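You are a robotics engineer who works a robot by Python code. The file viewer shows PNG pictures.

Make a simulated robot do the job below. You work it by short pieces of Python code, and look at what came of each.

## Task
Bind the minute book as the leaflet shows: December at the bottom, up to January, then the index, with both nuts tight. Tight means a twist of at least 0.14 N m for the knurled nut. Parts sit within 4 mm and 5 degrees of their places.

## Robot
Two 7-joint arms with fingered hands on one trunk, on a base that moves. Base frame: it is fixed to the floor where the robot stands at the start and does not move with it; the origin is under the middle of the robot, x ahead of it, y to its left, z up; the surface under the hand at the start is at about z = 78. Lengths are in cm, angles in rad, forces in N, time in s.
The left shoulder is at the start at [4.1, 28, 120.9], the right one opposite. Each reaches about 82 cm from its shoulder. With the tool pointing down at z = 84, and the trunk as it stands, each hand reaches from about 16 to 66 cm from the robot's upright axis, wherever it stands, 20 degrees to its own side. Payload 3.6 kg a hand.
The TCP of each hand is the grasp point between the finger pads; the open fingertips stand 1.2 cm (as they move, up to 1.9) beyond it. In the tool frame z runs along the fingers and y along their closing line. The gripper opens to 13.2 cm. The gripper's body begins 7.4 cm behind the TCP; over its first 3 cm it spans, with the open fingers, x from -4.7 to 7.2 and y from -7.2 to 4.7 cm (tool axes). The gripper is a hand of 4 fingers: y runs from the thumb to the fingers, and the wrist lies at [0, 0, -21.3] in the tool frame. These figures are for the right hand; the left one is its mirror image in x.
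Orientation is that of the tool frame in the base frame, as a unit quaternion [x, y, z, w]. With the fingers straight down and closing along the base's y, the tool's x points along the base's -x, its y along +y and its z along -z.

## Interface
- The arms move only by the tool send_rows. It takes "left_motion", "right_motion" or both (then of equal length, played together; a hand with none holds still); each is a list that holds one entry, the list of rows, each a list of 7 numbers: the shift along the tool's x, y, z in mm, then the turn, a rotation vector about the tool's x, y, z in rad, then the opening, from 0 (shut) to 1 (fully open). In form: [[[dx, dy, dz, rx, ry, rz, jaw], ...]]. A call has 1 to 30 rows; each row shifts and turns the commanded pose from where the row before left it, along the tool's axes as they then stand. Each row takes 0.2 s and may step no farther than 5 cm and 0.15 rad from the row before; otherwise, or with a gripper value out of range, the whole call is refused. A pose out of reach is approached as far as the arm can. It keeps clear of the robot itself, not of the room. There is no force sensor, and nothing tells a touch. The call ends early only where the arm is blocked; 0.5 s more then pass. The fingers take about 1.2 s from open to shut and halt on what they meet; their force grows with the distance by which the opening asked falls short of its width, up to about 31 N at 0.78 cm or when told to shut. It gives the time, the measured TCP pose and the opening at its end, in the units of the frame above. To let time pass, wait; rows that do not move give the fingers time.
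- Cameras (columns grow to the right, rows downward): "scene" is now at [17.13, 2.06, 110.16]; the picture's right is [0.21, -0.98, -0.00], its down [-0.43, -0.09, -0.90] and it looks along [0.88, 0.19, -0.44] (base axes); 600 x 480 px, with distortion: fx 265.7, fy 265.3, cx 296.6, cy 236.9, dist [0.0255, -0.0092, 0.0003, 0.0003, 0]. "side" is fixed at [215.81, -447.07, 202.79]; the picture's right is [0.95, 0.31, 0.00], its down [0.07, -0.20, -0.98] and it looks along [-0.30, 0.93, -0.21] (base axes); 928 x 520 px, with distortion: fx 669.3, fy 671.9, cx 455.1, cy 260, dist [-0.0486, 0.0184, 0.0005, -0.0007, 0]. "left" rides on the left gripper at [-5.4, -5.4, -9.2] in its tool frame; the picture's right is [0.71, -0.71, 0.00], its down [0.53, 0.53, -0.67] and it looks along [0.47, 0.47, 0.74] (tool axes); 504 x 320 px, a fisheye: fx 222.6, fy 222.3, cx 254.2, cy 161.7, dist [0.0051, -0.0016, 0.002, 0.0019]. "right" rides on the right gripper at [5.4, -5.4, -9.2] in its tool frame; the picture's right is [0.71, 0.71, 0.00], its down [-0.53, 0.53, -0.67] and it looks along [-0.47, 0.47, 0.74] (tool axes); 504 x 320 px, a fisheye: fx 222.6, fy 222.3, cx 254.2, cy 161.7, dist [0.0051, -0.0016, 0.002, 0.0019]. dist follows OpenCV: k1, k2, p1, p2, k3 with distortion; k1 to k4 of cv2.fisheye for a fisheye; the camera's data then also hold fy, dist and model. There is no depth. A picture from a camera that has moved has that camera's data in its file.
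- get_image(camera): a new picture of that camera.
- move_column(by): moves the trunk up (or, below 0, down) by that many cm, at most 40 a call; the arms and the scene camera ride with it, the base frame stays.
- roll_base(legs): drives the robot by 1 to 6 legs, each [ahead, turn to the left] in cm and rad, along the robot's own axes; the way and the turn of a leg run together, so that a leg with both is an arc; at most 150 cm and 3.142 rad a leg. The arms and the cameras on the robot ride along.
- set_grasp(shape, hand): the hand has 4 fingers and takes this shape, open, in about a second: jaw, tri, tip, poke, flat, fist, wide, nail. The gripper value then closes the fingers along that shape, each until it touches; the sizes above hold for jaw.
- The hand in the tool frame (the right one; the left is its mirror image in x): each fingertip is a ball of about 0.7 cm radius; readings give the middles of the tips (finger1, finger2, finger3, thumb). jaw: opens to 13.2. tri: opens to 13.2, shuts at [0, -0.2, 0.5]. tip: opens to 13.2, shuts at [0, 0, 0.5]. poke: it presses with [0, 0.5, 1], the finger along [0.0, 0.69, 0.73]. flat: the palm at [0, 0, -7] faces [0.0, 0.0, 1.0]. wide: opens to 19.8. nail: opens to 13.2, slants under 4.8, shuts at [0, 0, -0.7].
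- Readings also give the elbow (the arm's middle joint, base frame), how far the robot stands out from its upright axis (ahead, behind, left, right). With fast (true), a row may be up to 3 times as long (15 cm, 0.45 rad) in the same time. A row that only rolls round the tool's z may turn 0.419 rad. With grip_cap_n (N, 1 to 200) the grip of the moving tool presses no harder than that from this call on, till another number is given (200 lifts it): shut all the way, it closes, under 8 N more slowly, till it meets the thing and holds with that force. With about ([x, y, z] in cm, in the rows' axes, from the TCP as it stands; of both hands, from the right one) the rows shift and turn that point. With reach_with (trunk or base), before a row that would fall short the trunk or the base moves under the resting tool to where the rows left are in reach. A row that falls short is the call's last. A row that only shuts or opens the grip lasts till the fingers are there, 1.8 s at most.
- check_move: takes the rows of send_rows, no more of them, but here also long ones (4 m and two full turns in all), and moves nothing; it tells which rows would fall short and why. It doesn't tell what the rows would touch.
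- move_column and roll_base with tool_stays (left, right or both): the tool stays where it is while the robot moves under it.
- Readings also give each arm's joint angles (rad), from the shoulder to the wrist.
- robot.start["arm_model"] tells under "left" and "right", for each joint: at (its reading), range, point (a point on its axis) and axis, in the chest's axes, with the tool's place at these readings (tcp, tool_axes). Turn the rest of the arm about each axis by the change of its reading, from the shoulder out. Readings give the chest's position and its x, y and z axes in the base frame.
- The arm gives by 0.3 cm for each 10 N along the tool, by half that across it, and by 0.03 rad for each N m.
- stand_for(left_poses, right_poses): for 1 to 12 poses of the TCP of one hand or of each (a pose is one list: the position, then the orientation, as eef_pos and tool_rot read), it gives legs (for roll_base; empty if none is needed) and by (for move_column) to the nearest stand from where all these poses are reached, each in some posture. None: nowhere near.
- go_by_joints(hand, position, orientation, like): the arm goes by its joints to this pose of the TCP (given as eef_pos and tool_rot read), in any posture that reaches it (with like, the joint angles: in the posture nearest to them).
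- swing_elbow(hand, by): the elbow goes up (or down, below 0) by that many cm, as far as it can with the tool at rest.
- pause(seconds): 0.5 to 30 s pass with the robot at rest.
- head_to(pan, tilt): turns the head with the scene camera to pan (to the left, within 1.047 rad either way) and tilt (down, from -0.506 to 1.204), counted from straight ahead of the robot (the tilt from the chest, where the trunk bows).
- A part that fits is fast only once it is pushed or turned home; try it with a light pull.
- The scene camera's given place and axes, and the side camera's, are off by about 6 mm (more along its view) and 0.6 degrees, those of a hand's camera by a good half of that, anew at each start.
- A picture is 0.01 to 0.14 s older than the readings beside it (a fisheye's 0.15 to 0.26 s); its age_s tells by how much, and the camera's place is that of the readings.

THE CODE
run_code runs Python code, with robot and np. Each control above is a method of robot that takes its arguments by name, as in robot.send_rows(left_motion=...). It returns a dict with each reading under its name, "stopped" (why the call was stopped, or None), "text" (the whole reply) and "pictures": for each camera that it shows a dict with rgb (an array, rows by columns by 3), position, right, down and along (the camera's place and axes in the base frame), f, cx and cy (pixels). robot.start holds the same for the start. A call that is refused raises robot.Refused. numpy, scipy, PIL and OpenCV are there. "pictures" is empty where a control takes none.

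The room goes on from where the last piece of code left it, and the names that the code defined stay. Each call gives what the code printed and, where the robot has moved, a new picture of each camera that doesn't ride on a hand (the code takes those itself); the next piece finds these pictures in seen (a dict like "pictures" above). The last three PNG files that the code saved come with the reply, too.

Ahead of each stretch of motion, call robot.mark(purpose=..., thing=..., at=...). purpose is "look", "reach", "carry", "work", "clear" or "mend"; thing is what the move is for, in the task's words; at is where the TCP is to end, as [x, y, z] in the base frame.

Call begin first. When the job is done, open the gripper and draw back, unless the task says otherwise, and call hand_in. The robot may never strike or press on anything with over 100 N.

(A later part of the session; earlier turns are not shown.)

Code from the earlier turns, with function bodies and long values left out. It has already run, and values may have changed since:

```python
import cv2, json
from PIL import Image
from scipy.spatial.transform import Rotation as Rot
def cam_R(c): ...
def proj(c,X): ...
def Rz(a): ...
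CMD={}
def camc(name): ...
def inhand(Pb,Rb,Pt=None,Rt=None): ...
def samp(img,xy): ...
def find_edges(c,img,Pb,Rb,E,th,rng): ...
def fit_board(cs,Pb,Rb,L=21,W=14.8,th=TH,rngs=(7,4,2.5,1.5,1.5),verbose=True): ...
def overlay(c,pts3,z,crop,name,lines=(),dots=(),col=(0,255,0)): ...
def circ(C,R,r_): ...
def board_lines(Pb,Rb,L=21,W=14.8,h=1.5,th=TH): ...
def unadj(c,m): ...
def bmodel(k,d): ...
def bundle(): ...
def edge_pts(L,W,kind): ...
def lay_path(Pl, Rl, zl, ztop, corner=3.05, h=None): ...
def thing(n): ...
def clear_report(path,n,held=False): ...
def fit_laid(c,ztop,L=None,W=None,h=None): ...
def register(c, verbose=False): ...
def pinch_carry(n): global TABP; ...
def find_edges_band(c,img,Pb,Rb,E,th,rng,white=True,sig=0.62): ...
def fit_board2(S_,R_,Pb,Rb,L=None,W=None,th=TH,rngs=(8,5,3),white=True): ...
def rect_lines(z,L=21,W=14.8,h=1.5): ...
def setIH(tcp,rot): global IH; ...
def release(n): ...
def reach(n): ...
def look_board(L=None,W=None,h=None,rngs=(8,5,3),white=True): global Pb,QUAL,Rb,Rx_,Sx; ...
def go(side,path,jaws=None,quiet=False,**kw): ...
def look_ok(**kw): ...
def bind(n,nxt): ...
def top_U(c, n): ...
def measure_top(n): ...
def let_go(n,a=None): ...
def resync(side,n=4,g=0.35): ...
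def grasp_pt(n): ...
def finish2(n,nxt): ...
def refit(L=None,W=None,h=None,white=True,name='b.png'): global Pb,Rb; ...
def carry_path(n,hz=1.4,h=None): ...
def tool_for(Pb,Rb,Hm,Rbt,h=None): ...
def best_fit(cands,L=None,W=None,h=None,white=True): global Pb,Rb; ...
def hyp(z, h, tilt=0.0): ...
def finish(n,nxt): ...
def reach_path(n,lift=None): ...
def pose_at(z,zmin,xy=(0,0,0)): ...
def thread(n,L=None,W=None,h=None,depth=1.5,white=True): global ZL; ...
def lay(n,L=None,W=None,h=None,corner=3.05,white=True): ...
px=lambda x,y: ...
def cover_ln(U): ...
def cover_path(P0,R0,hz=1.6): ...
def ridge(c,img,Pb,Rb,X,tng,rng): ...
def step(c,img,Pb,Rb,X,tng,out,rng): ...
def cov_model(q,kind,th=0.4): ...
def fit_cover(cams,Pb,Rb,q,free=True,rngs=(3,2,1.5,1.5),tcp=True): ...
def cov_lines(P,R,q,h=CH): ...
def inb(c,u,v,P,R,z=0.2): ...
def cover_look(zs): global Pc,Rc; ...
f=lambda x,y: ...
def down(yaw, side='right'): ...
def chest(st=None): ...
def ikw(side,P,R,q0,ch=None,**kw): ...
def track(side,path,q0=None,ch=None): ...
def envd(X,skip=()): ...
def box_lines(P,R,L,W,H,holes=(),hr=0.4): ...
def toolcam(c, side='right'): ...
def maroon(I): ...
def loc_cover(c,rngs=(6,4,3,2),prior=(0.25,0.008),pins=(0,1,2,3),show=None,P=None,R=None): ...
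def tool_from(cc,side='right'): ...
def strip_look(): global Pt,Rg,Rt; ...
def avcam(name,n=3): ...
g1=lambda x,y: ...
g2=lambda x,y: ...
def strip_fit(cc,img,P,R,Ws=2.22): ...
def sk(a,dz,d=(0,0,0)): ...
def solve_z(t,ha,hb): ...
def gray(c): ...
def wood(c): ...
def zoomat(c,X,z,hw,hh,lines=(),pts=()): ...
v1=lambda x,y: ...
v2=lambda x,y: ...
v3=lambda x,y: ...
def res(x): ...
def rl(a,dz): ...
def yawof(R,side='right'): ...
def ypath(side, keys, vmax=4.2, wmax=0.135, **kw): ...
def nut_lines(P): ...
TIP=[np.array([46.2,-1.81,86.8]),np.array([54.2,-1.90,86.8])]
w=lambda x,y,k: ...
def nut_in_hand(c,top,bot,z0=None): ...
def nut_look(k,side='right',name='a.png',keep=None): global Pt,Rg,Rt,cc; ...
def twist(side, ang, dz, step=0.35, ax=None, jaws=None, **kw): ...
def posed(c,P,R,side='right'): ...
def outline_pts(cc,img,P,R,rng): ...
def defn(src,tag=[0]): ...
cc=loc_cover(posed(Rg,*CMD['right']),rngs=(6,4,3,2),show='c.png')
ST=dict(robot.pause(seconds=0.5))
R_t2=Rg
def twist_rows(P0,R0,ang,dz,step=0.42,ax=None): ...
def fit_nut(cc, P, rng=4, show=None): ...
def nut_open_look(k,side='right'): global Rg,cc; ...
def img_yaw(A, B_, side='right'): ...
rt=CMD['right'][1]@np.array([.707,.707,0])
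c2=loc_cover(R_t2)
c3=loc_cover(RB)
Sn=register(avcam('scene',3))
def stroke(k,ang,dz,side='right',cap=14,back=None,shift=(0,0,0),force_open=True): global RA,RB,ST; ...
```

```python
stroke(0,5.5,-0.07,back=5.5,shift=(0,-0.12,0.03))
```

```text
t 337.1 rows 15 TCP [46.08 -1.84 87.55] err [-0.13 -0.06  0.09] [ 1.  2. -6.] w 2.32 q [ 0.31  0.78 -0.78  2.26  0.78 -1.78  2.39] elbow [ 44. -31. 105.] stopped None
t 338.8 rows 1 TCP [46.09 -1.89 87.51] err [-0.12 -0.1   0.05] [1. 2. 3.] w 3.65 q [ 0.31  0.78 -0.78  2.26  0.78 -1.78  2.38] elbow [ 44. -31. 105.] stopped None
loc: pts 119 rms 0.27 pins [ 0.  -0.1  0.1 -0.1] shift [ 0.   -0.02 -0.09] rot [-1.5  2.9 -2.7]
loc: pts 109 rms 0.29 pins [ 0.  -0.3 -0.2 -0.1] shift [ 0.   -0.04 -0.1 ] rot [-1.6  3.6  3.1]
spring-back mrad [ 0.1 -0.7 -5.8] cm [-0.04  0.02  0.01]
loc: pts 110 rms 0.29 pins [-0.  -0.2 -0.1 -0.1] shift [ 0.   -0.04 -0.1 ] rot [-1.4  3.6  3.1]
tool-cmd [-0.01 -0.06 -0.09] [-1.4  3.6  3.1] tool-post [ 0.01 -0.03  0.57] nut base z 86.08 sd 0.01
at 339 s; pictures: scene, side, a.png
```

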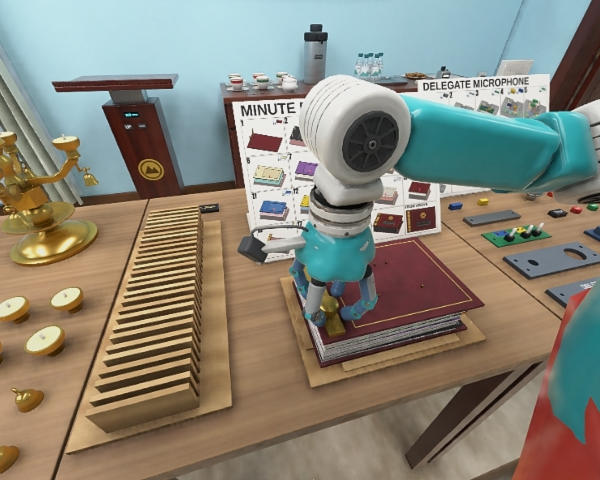

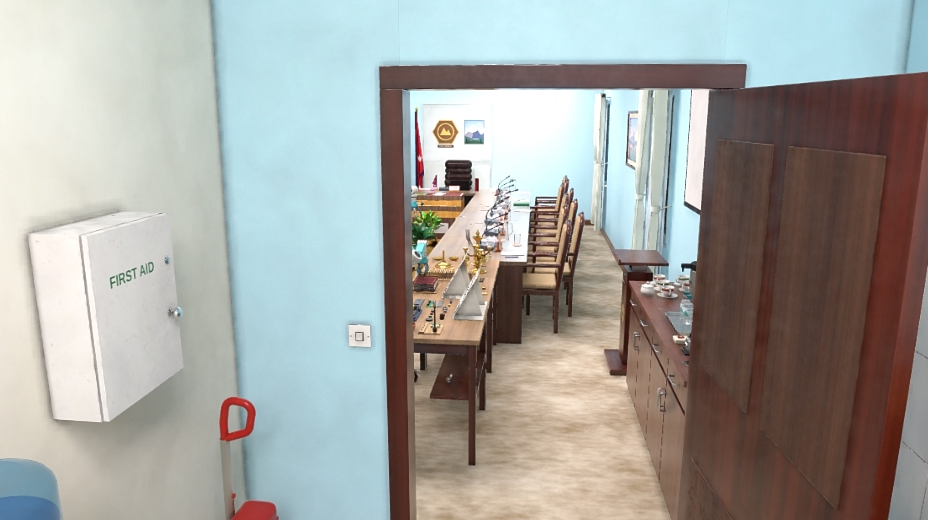

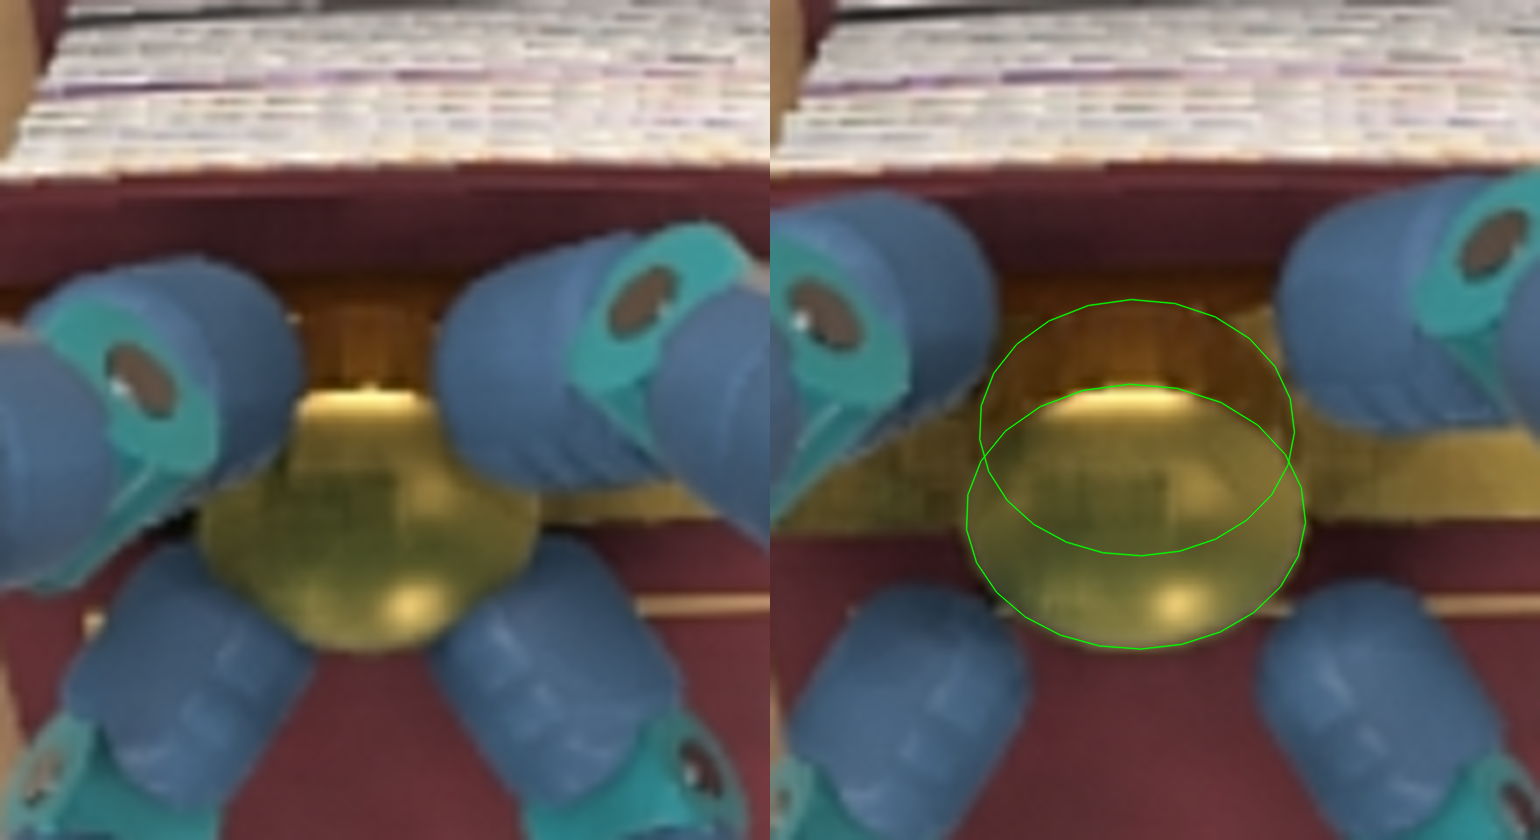

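```python
RA4,RB4=RA,RB
stroke(0,5.5,-0.06,back=5.5,shift=(0,0,0.02)); print(ST['right_fingertips'])
```

```text
t 346.2 rows 15 TCP [46.12 -1.87 87.26] err [-0.1  -0.09 -0.16] [ 1. -2. -6.] w 2.16 q [ 0.32  0.78 -0.79  2.26  0.78 -1.78  2.4 ] elbow [ 44. -31. 105.] stopped None
t 348.1 rows 1 TCP [46.21 -1.9  87.45] err [-0.   -0.12  0.03] [-3. -3.  1.] w 3.53 q [ 0.32  0.78 -0.79  2.26  0.78 -1.78  2.4 ] elbow [ 44. -31. 105.] stopped None
loc: pts 109 rms 0.28 pins [-0.1 -0.  -0.1 -0.1] shift [ 0.01  0.01 -0.29] rot [-5.3 -0.5 -3.8]
loc: pts 105 rms 0.27 pins [-0.1  0.  -0.1 -0.2] shift [ 0.04 -0.04 -0.07] rot [-7.2 -0.3  2.2]
spring-back mrad [ 1.9 -0.2 -6. ] cm [-0.07  0.07 -0.24]
loc: pts 105 rms 0.28 pins [-0.2  0.1 -0.1 -0.2] shift [ 0.05 -0.05 -0.06] rot [-6.4  0.2  2.1]
tool-cmd [ 0.06 -0.11 -0.01] [-6.4  0.2  2.1] tool-post [ 0.07 -0.08  0.61] nut base z 86.01 sd 0.04
[[2.44, 0.02, 0.47], [0.06, 2.41, 0.49], [-2.41, -0.03, 0.45], [0.01, -2.44, 0.47]]
at 348 s; pictures: scene, side, a.png
```

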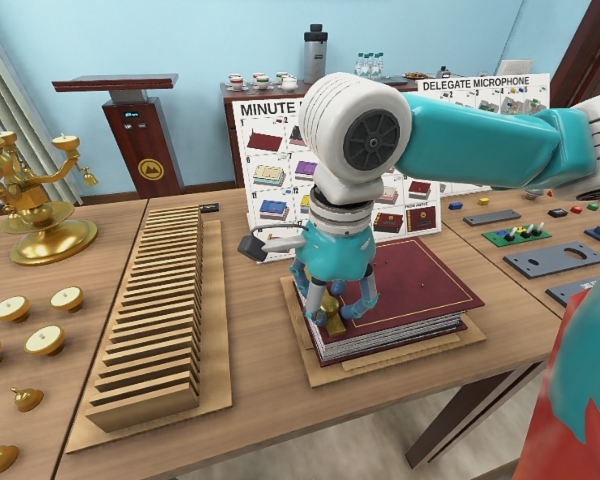

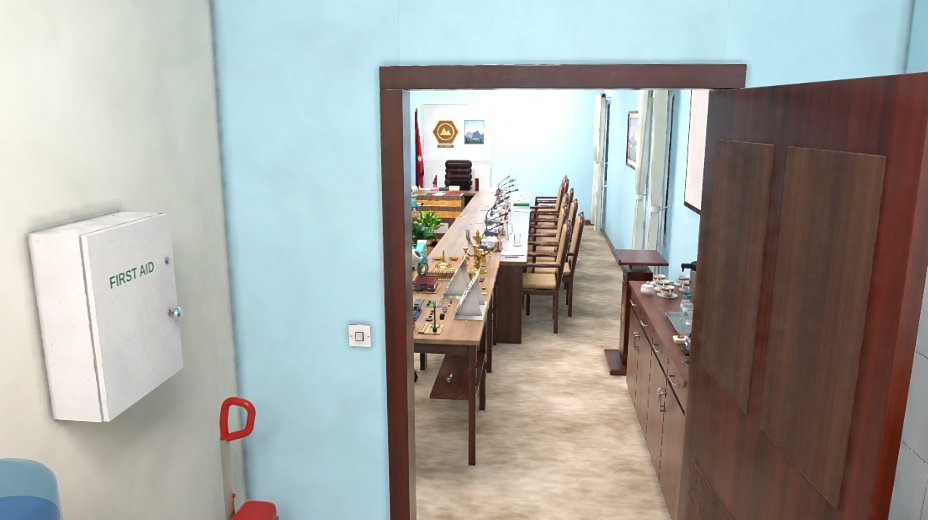

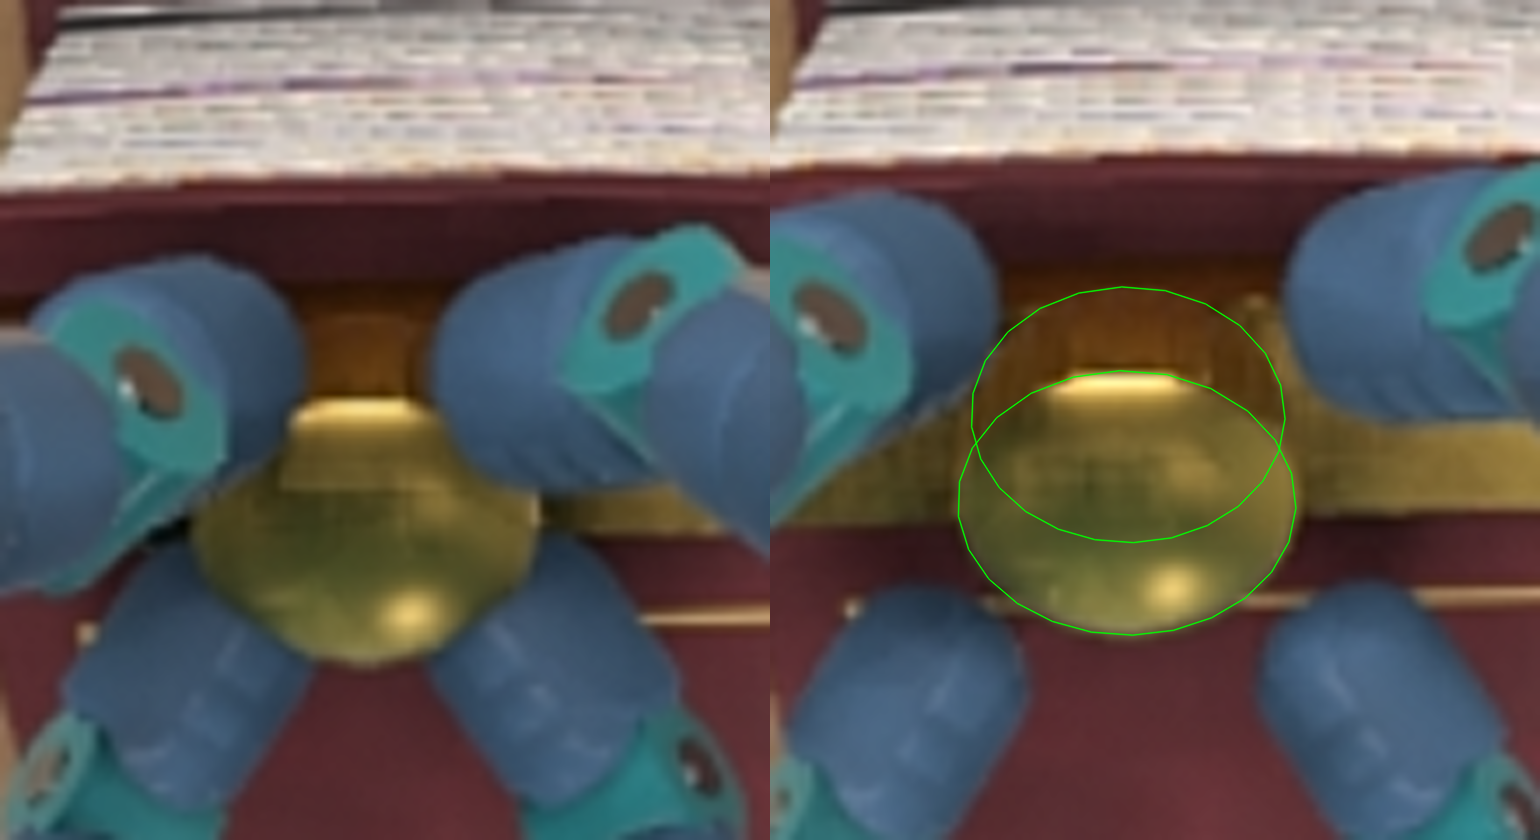

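```python
Sn=register(avcam('scene',4),True)
ctr=(TIP[0]+TIP[1])/2*[1,1,0]
a=overlay(Sn,[],12,(295,270,375,345),None,nut_lines([*TIP[0][:2],86.13])+box_lines(ctr+[0,0,86.13],Rz(-0.011),14.9,2.2,0))
Image.fromarray(a).save('a.png')
b=overlay(cc,[],7,(290,90,440,190),None,box_lines(ctr+[0,0,86.13],Rz(-0.011),14.9,2.2,0)+box_lines(ctr+[0,0,85.13],Rz(-0.011),14.9,2.2,0))
Image.fromarray(np.vstack([overlay(cc,[],7,(290,90,440,190),None),b])).save('b.png')
```

```text
scene shift px [[-0.4300000071525574, 0.14000000059604645]]
at 348 s; pictures: a.png, b.png
```

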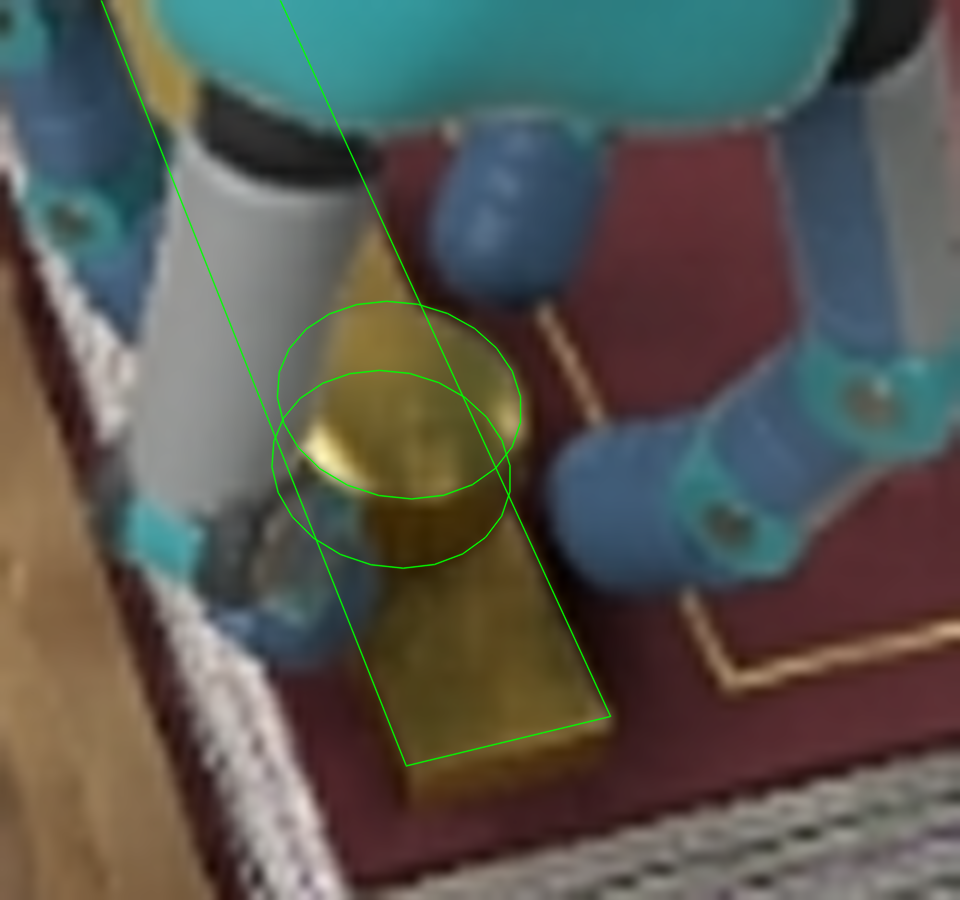

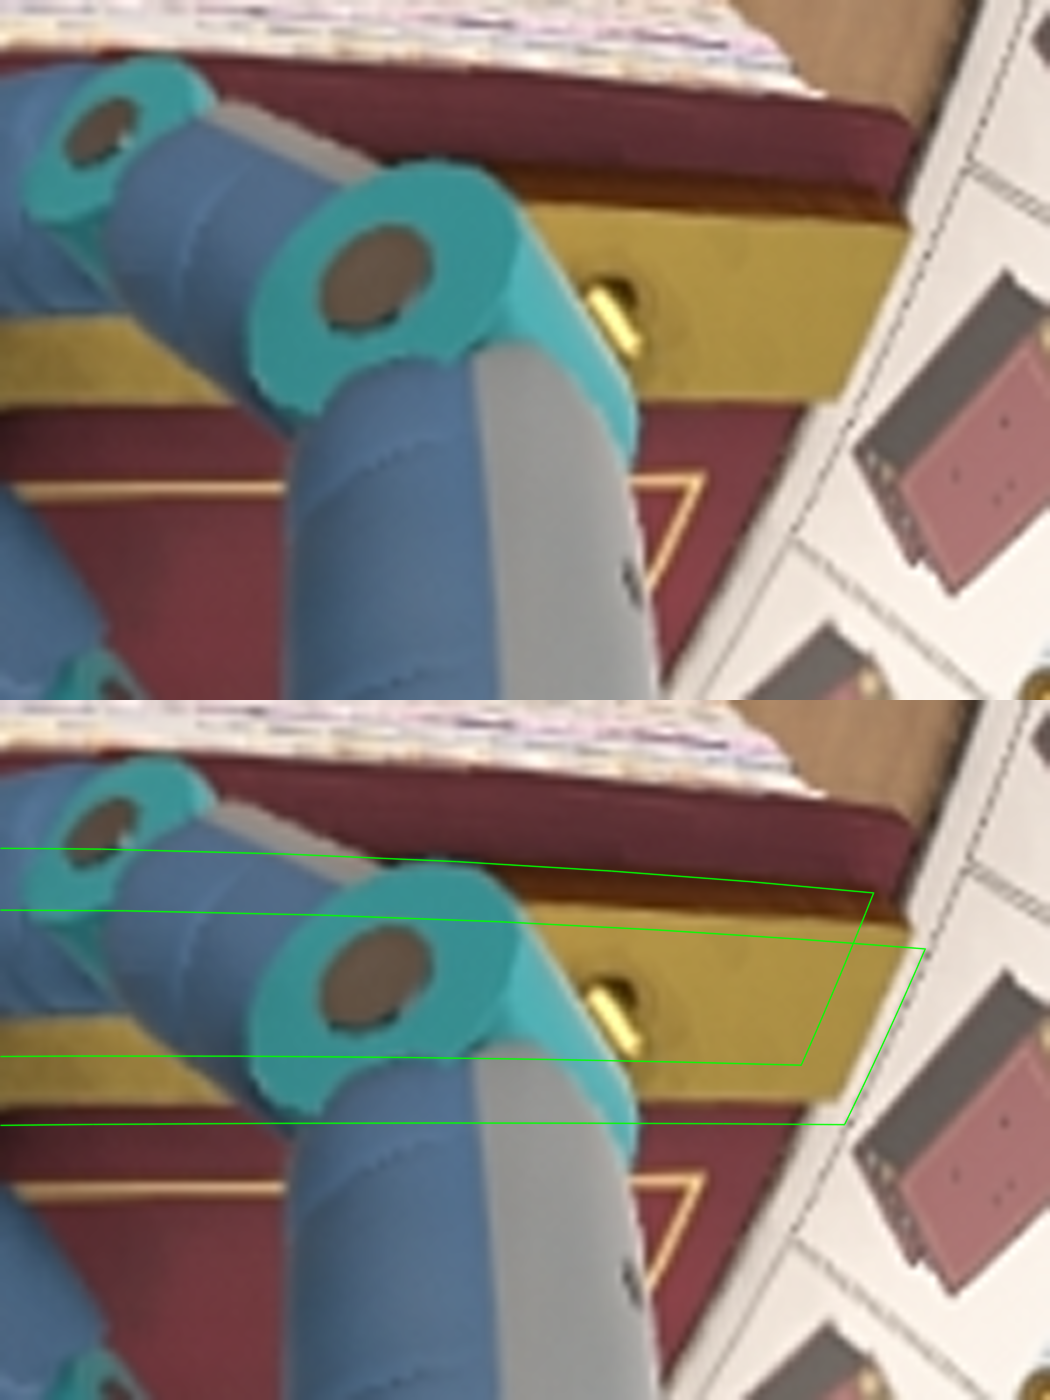

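```python
dy,zb=stroke(0,5.9,-0.09,back=5.9,shift=(0,0.03,-0.07))
if dy<-2 and zb<85.97: dy,zb=stroke(0,5.9,-0.09,back=5.9)
```

```text
t 355.6 rows 16 TCP [46.13 -1.83 87.27] err [-0.09 -0.08  0.01] [-1. -2.  4.] w 2.13 q [ 0.32  0.78 -0.8   2.26  0.78 -1.78  2.39] elbow [ 44. -31. 105.] stopped None
t 357.4 rows 1 TCP [46.12 -1.85 87.29] err [-0.09 -0.1   0.03] [-2. -1. -2.] w 3.48 q [ 0.32  0.78 -0.8   2.26  0.78 -1.78  2.39] elbow [ 44. -30. 105.] stopped None
loc: pts 114 rms 0.28 pins [-0.1  0.1 -0.1 -0.1] shift [-0.06  0.02 -0.06] rot [-6.3  0.   5.2]
loc: pts 106 rms 0.27 pins [-0.2 -0.1 -0.2 -0.2] shift [ 0.01 -0.01 -0.04] rot [-5.2  2.4  1.5]
spring-back mrad [-1.1 -2.3  3.8] cm [-0.03  0.02 -0.01]
loc: pts 107 rms 0.26 pins [-0.2 -0.1 -0.1 -0.2] shift [ 0.02 -0.01 -0.04] rot [-5.   2.5  1.4]
tool-cmd [ 0.   -0.05  0.  ] [-5.   2.5  1.4] tool-post [0.02 0.   0.46] nut base z 85.92 sd 0.01
at 357 s; pictures: scene, side, a.png
```

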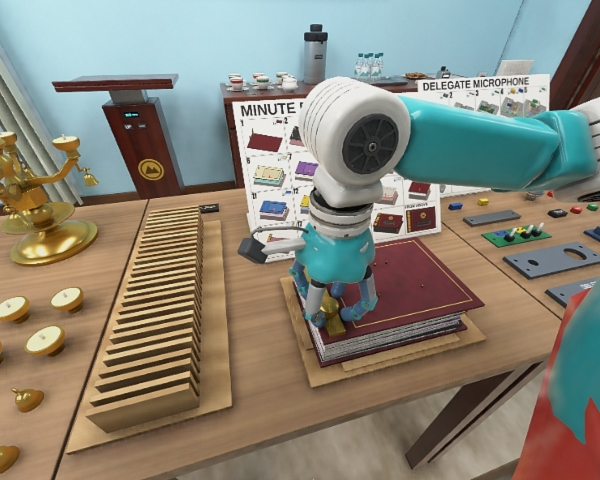

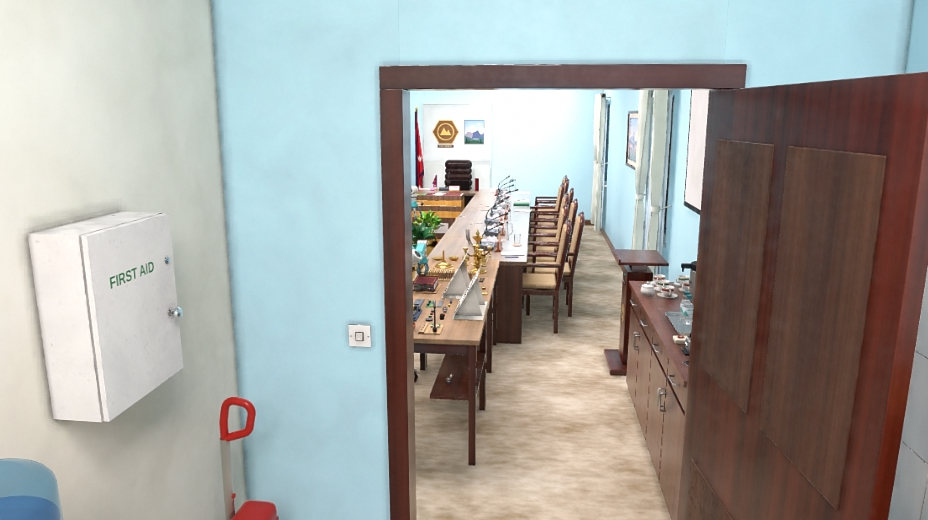

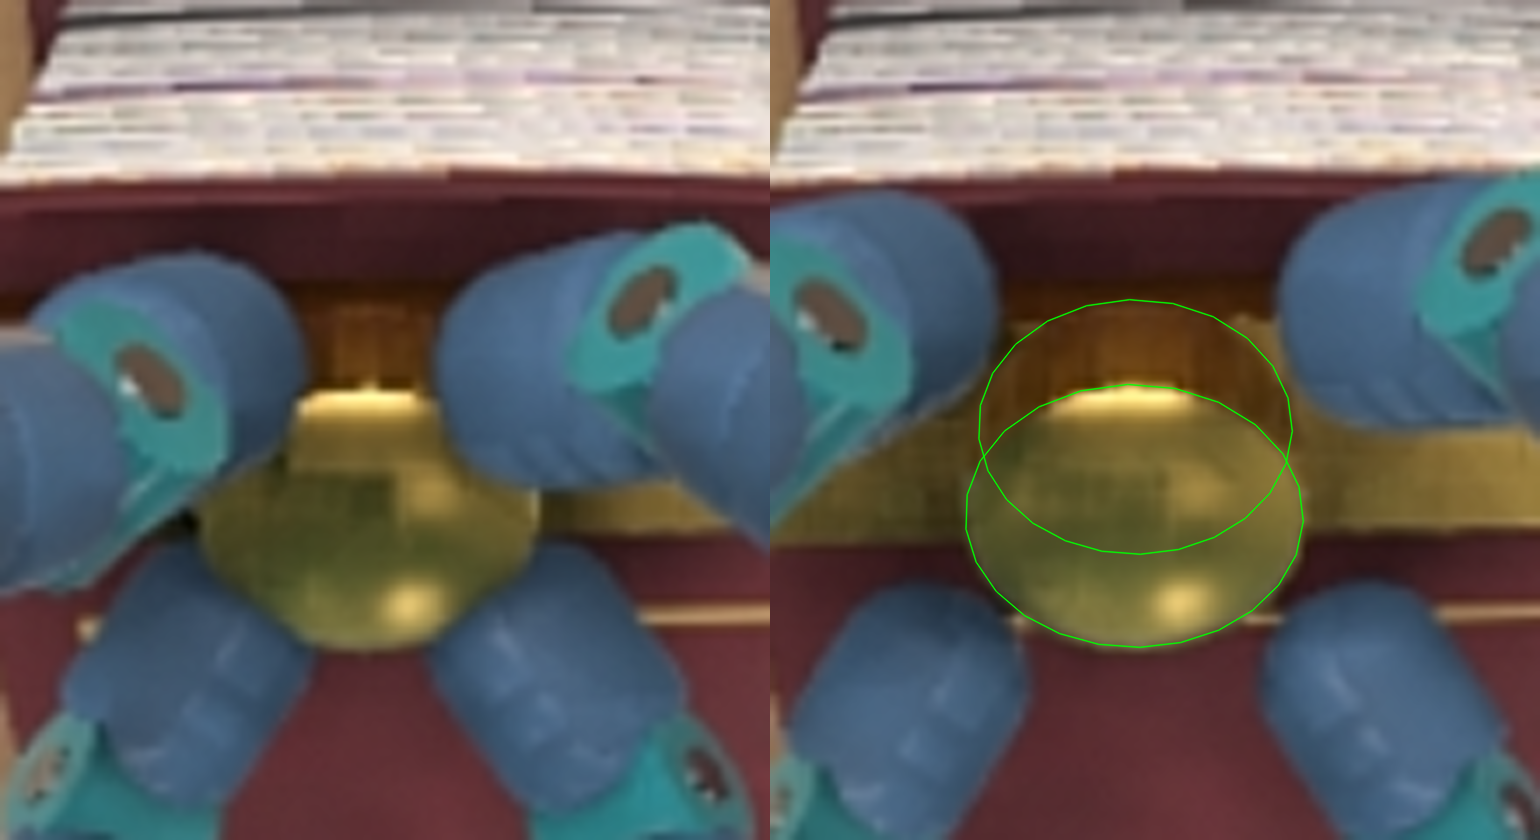

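```python
RA6,RB6=RA,RB
dy,zb=stroke(0,1.4,0.0,back=1.4,cap=22)
```

```text
t 361.3 rows 6 TCP [45.47 -1.79 87.05] err [-0.74 -0.04 -0.21] [ 0.  6. 20.] w 1.76 q [ 0.32  0.78 -0.81  2.26  0.78 -1.77  2.38] elbow [ 44. -30. 105.] stopped None
t 363.3 rows 1 TCP [46.17 -1.8  87.17] err [-0.04 -0.05 -0.09] [-1. -2.  3.] w 3.59 q [ 0.32  0.78 -0.8   2.26  0.78 -1.78  2.39] elbow [ 44. -31. 105.] stopped None
loc: pts 113 rms 0.29 pins [-0.9 -0.5 -0.3 -0.4] shift [-0.64  0.09 -0.07] rot [ 0.5 10.2 22.7]
loc: pts 100 rms 0.26 pins [-0.2 -0.  -0.1 -0. ] shift [ 0.03 -0.07 -0.02] rot [-4.8  4.   6.8]
spring-back mrad [ 5.3  6.3 15.8] cm [-0.61  0.21 -0.09]
loc: pts 103 rms 0.27 pins [-0.1 -0.  -0.1 -0. ] shift [ 0.03 -0.07 -0.02] rot [-5.   3.9  7. ]
tool-cmd [ 0.05 -0.12  0.02] [-5.   3.9  7. ] tool-post [ 0.06 -0.06  0.48] nut base z 85.86 sd 0.04
at 363 s; pictures: scene, side, a.png
```

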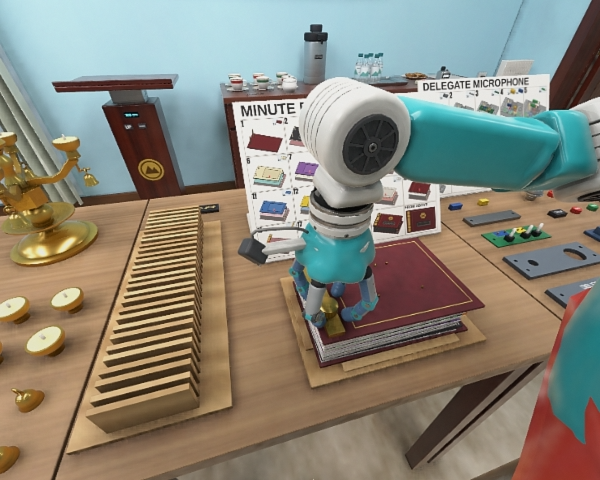

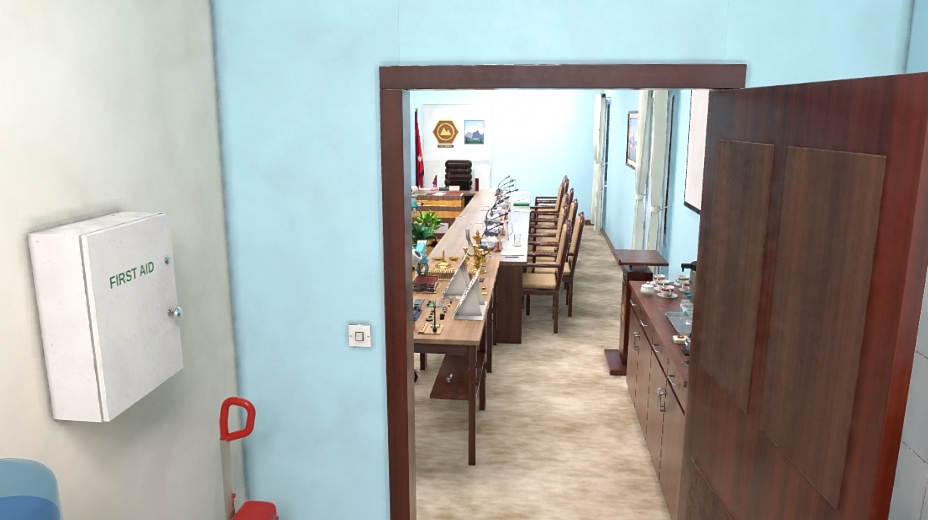

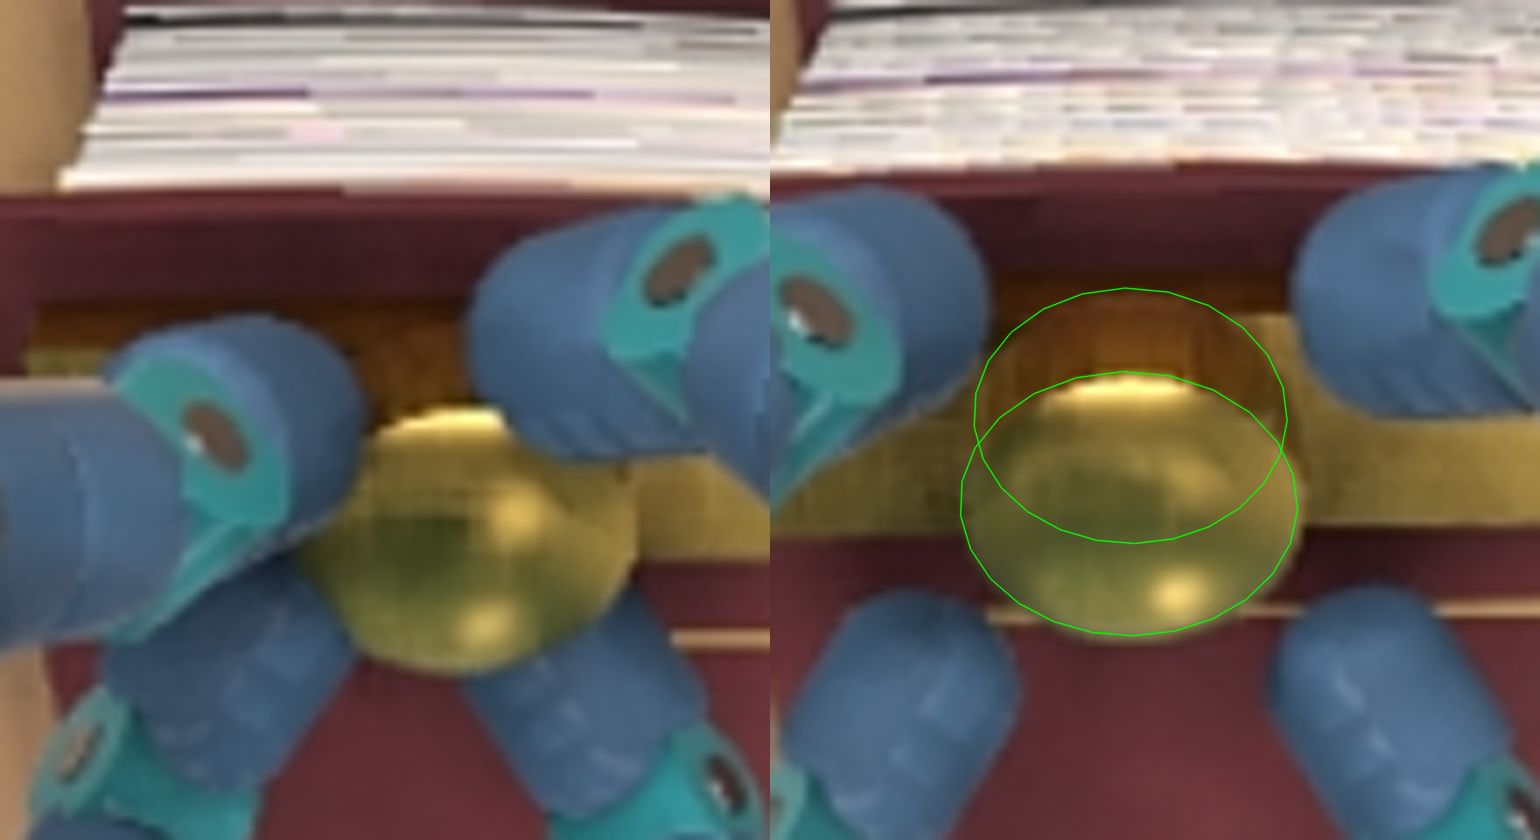

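```python
RA7,RB7=RA,RB
P0,R0=CMD['right']; P0=P0+[0,0.03,0.24]
go('right',[(P0,R0),(P0,R0)],jaws=[0.27,0.0],grip_cap_n=14)
go('right',twist_rows(P0,R0,0.4,0,step=0.12),jaws=0.0); print(ST['right_fingertips'])
ST=dict(robot.pause(seconds=0.5)); RA=avcam('right',3)
go('right',[CMD['right']],jaws=0.3); RB=avcam('right',3)
dy,dp=img_yaw(RA,RB); print('spring-back mrad',dy.round(1),'cm',dp.round(2))
b,zb=nut_open_look(0); Image.fromarray(np.hstack([overlay(RA,[],7,(200,75,310,195),None),b])).save('a.png')
```

```text
t 364.8 rows 2 TCP [46.32 -1.85 87.74] err [ 0.1  -0.13  0.24] [-1. -2.  3.] w 2.03 q [ 0.32  0.78 -0.79  2.26  0.78 -1.78  2.39] elbow [ 44. -31. 105.] stopped None
t 366.2 rows 5 TCP [46.13 -1.97 87.94] err [-0.09 -0.25  0.44] [-2. -0.  3.] w 1.98 q [ 0.26  0.72 -0.71  2.26  0.74 -1.86  2.72] elbow [ 43. -30. 103.] stopped None
[[1.36, 0.02, 0.43], [-0.01, 1.27, 0.41], [-1.41, -0.03, 0.31], [0.01, -1.38, 0.4]]
t 368.2 rows 1 TCP [46.18 -1.81 87.68] err [-0.03 -0.09  0.18] [-2.  2. -3.] w 4.05 q [ 0.26  0.72 -0.71  2.26  0.74 -1.85  2.73] elbow [ 42. -30. 103.] stopped None
loc: pts 185 rms 0.30 pins [] shift [-0.04 -0.05  0.32] rot [-7.2  0.1  7. ]
loc: pts 195 rms 0.30 pins [] shift [-0.03 -0.01 -0.05] rot [-5.4  2.7  5.2]
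spring-back mrad [-1.8 -2.6  1.8] cm [ 0.03 -0.07  0.37]
loc: pts 194 rms 0.30 pins [] shift [-0.03 -0.01 -0.05] rot [-5.4  2.6  5.2]
tool-cmd [-0.02 -0.07 -0.  ] [-5.4  2.6  5.2] tool-post [-0.01  0.01  0.7 ] nut base z 85.89 sd 0.04
at 368 s; pictures: scene, side, a.png
```

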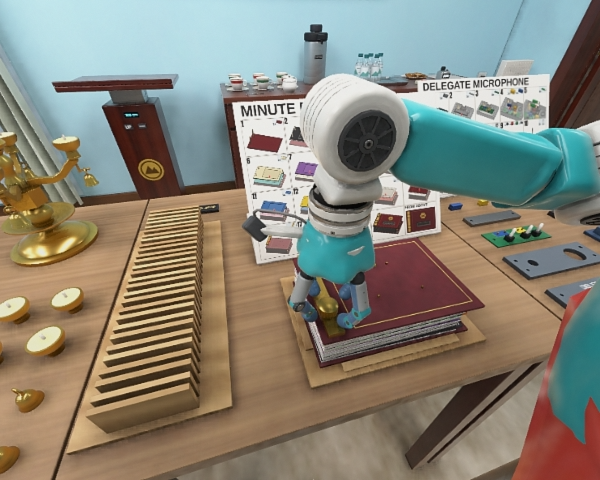

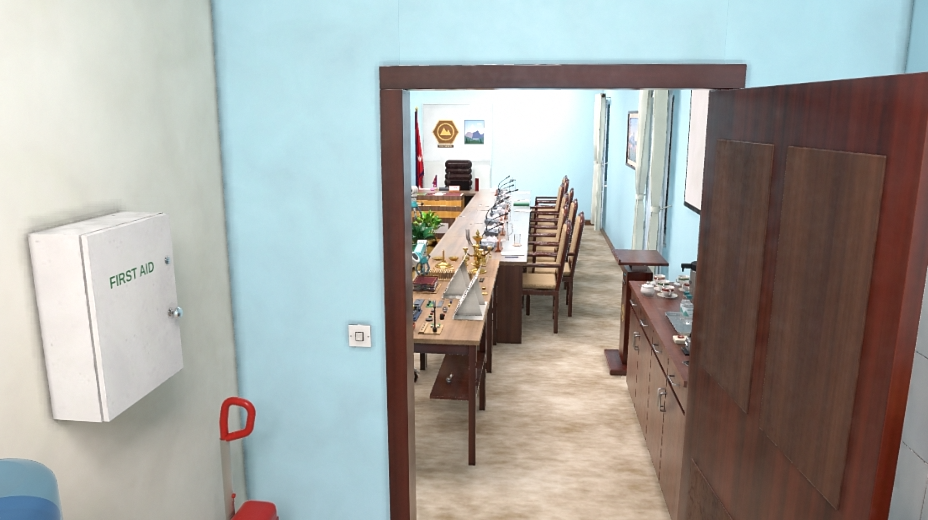

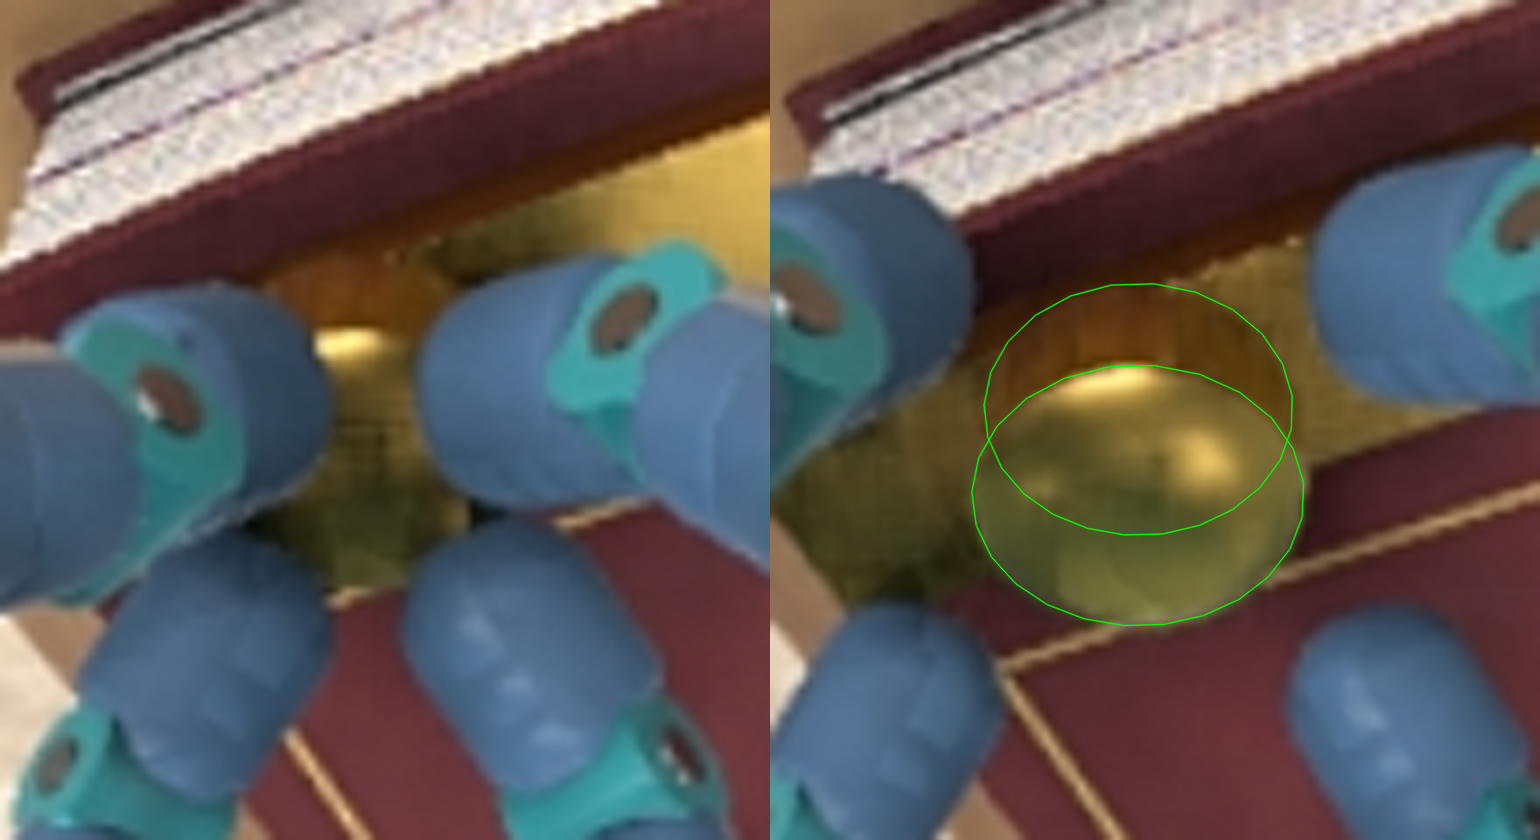

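```python
P0,R0=CMD['right']; P0=P0+[0,0.03,-0.24]
pb=[(P0+[0,0,0.12],Rz(0.3)@R0),(P0,Rz(0.6)@R0)]
go('right',pb,jaws=0.27,fast=True,quiet=True); P0,R0=CMD['right']
go('right',[(P0,R0)],jaws=0.0,grip_cap_n=16); print(ST['right_fingertips']); ST=dict(robot.pause(seconds=0.5)); R_g=avcam('right',2)
go('right',twist_rows(P0,R0,0.42,0,step=0.12),jaws=0.0); print(ST['right_fingertips'])
ST=dict(robot.pause(seconds=0.5)); RA=avcam('right',3); print(ST['right_fingertips'])
go('right',[CMD['right']],jaws=0.3); RB=avcam('right',3)
dy,dp=img_yaw(RA,RB); print('spring-back mrad',dy.round(1),'cm',dp.round(2))
b,zb=nut_open_look(0); Image.fromarray(np.hstack([overlay(R_g,[],7,(215,75,295,195),None),overlay(RA,[],7,(215,75,295,195),None),b[:,105:-105]])).save('a.png')
```

```text
t 370.2 rows 1 TCP [46.17 -1.79 87.28] err [-0.04 -0.1   0.02] [-4.  0. -3.] w 2.14 q [ 0.37  0.82 -0.85  2.26  0.81 -1.74  2.24] elbow [ 46. -30. 106.] stopped None
[[1.7, -0.01, 0.44], [-0.07, 1.74, 0.43], [-1.59, 0.0, 0.46], [-0.02, -1.77, 0.5]]
t 372.1 rows 5 TCP [46.07 -1.81 87.06] err [-0.15 -0.12 -0.2 ] [-2.  2.  5.] w 2.07 q [ 0.29  0.75 -0.76  2.25  0.76 -1.8   2.57] elbow [ 43. -30. 104.] stopped None
[[1.56, -0.02, 0.37], [0.04, 1.59, 0.35], [-1.66, -0.04, 0.53], [0.0, -1.64, 0.54]]
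[[1.56, -0.02, 0.37], [0.04, 1.59, 0.35], [-1.66, -0.04, 0.53], [0.0, -1.64, 0.54]]
t 373.7 rows 1 TCP [46.13 -1.81 87.36] err [-0.08 -0.12  0.1 ] [ 0.  0. -1.] w 4.04 q [ 0.29  0.75 -0.76  2.26  0.76 -1.81  2.58] elbow [ 43. -30. 104.] stopped None
loc: pts 145 rms 0.29 pins [] shift [-0.03 -0.03 -0.2 ] rot [-2.5  7.5 11.1]
loc: pts 139 rms 0.31 pins [] shift [-0.01 -0.03  0.05] rot [-5.   2.3  8.9]
spring-back mrad [2.5 5.2 2.2] cm [-0.04  0.02 -0.26]
loc: pts 139 rms 0.31 pins [] shift [-0.02 -0.03  0.05] rot [-5.   2.2  8.9]
tool-cmd [ 0.03 -0.09  0.09] [-5.   2.2  8.9] tool-post [0.04 0.03 0.55] nut base z 85.89 sd 0.04
at 374 s; pictures: scene, side, a.png
```

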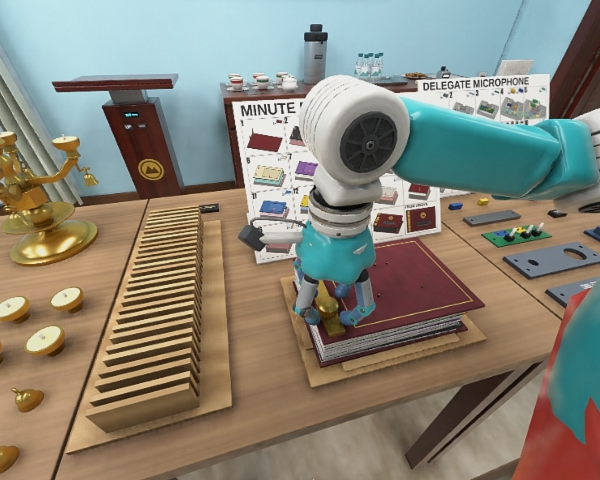

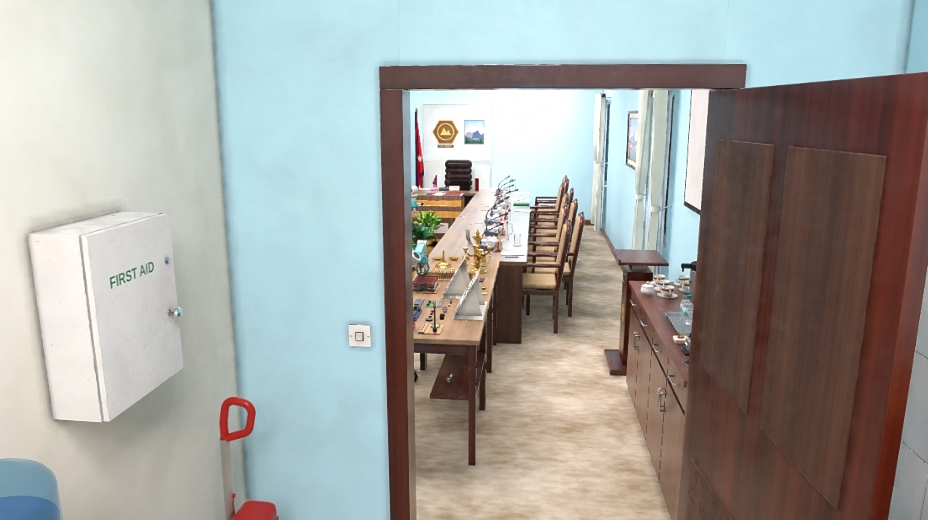

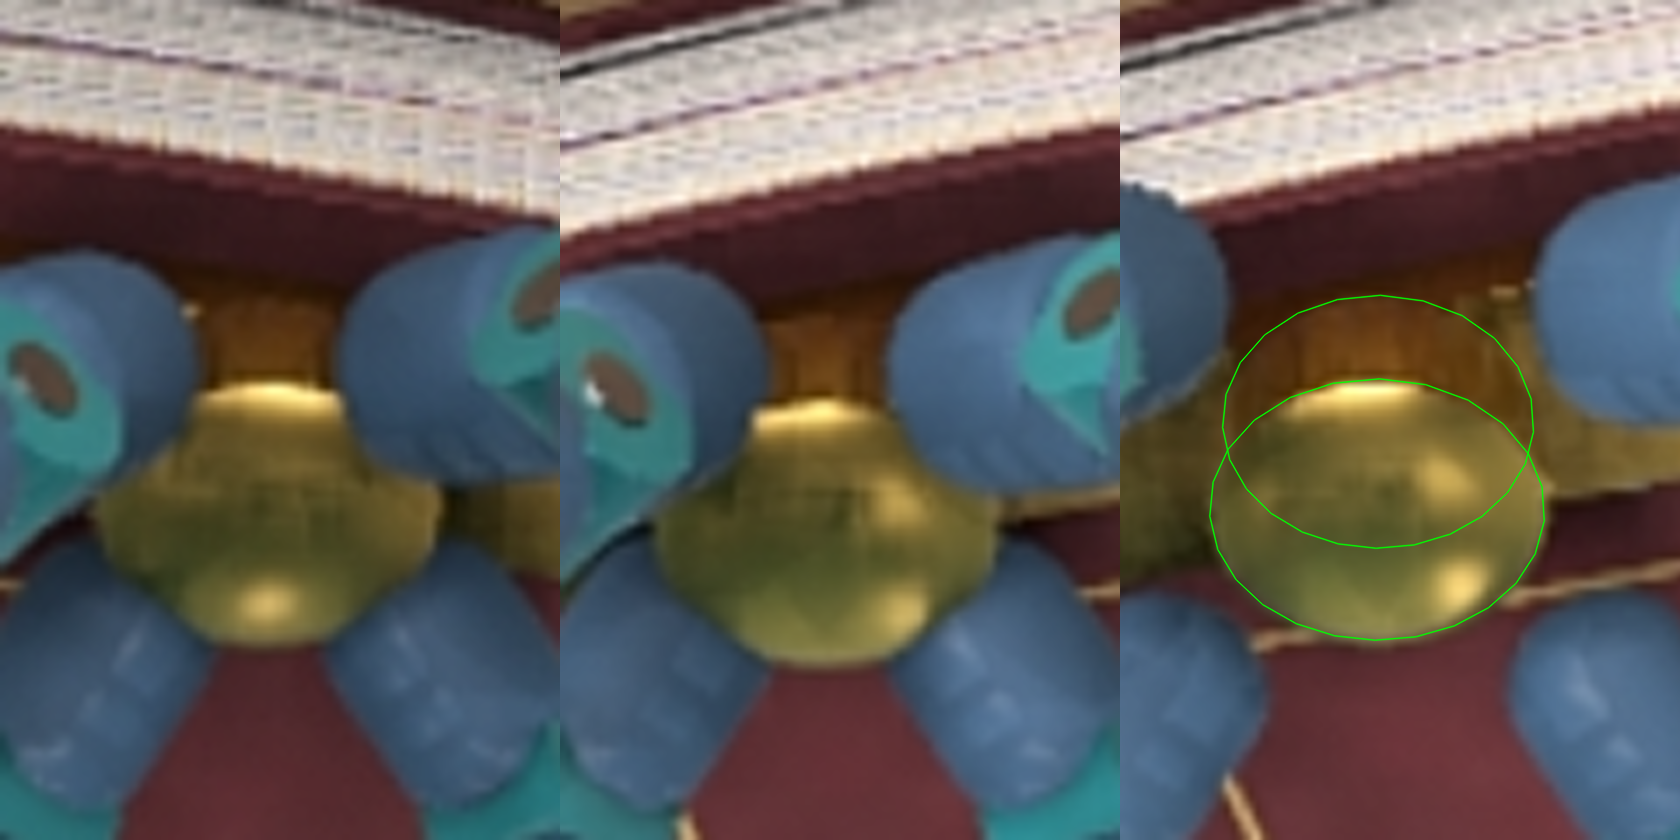

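```python
def dome(c,k=0,side='right',n=220):
    cc_=loc_cover(c); g=np.linspace(-1.35,1.35,n); V,U=np.meshgrid(-g,-g); r_=np.hypot(U,V)
    X=np.stack([U+TIP[k][0],V+TIP[k][1],85.9+1.2+0.28*np.clip(1-(r_/1.3)**2,0,1)],-1)
    I=samp(c['rgb'].astype(float),proj(cc_,X.reshape(-1,3)).reshape(n,n,2))[...,:2].mean(2).astype(np.float32)
    h=I/cv2.GaussianBlur(I,(0,0),7)-1; return np.clip(128+h*1800,0,255).astype(np.uint8)
RBn=avcam('right',8)
Image.fromarray(cv2.resize(np.vstack([np.hstack([dome(c) for c in(RB4,RB6,RB7)]),np.hstack([dome(c) for c in(R_g,RA,RBn)])]),None,fx=2,fy=2)).save('a.png')
```

```text
loc: pts 110 rms 0.29 pins [-0.1 -0.3 -0.2 -0.1] shift [-0.1  -0.03 -0.14] rot [-1.4  3.8  0.8]
loc: pts 106 rms 0.27 pins [-0.2 -0.1 -0.2 -0.2] shift [ 0.01 -0.01 -0.18] rot [-3.1  3.2  2.1]
loc: pts 100 rms 0.26 pins [-0.2 -0.  -0.1 -0. ] shift [ 0.04 -0.09 -0.22] rot [-1.3  4.5  5.4]
loc: pts 63 rms 0.23 pins [ 0.2 -0.6  0.2 -0.3] shift [-0.08 -0.09 -0.04] rot [3.1 2.4 8.6]
loc: pts 145 rms 0.29 pins [] shift [-0.09 -0.09 -0.17] rot [-1.1  5.5  7.3]
loc: pts 139 rms 0.31 pins [] shift [ 0.    0.07 -0.18] rot [-2.5  1.9  8.1]
at 374 s; pictures: a.png
```

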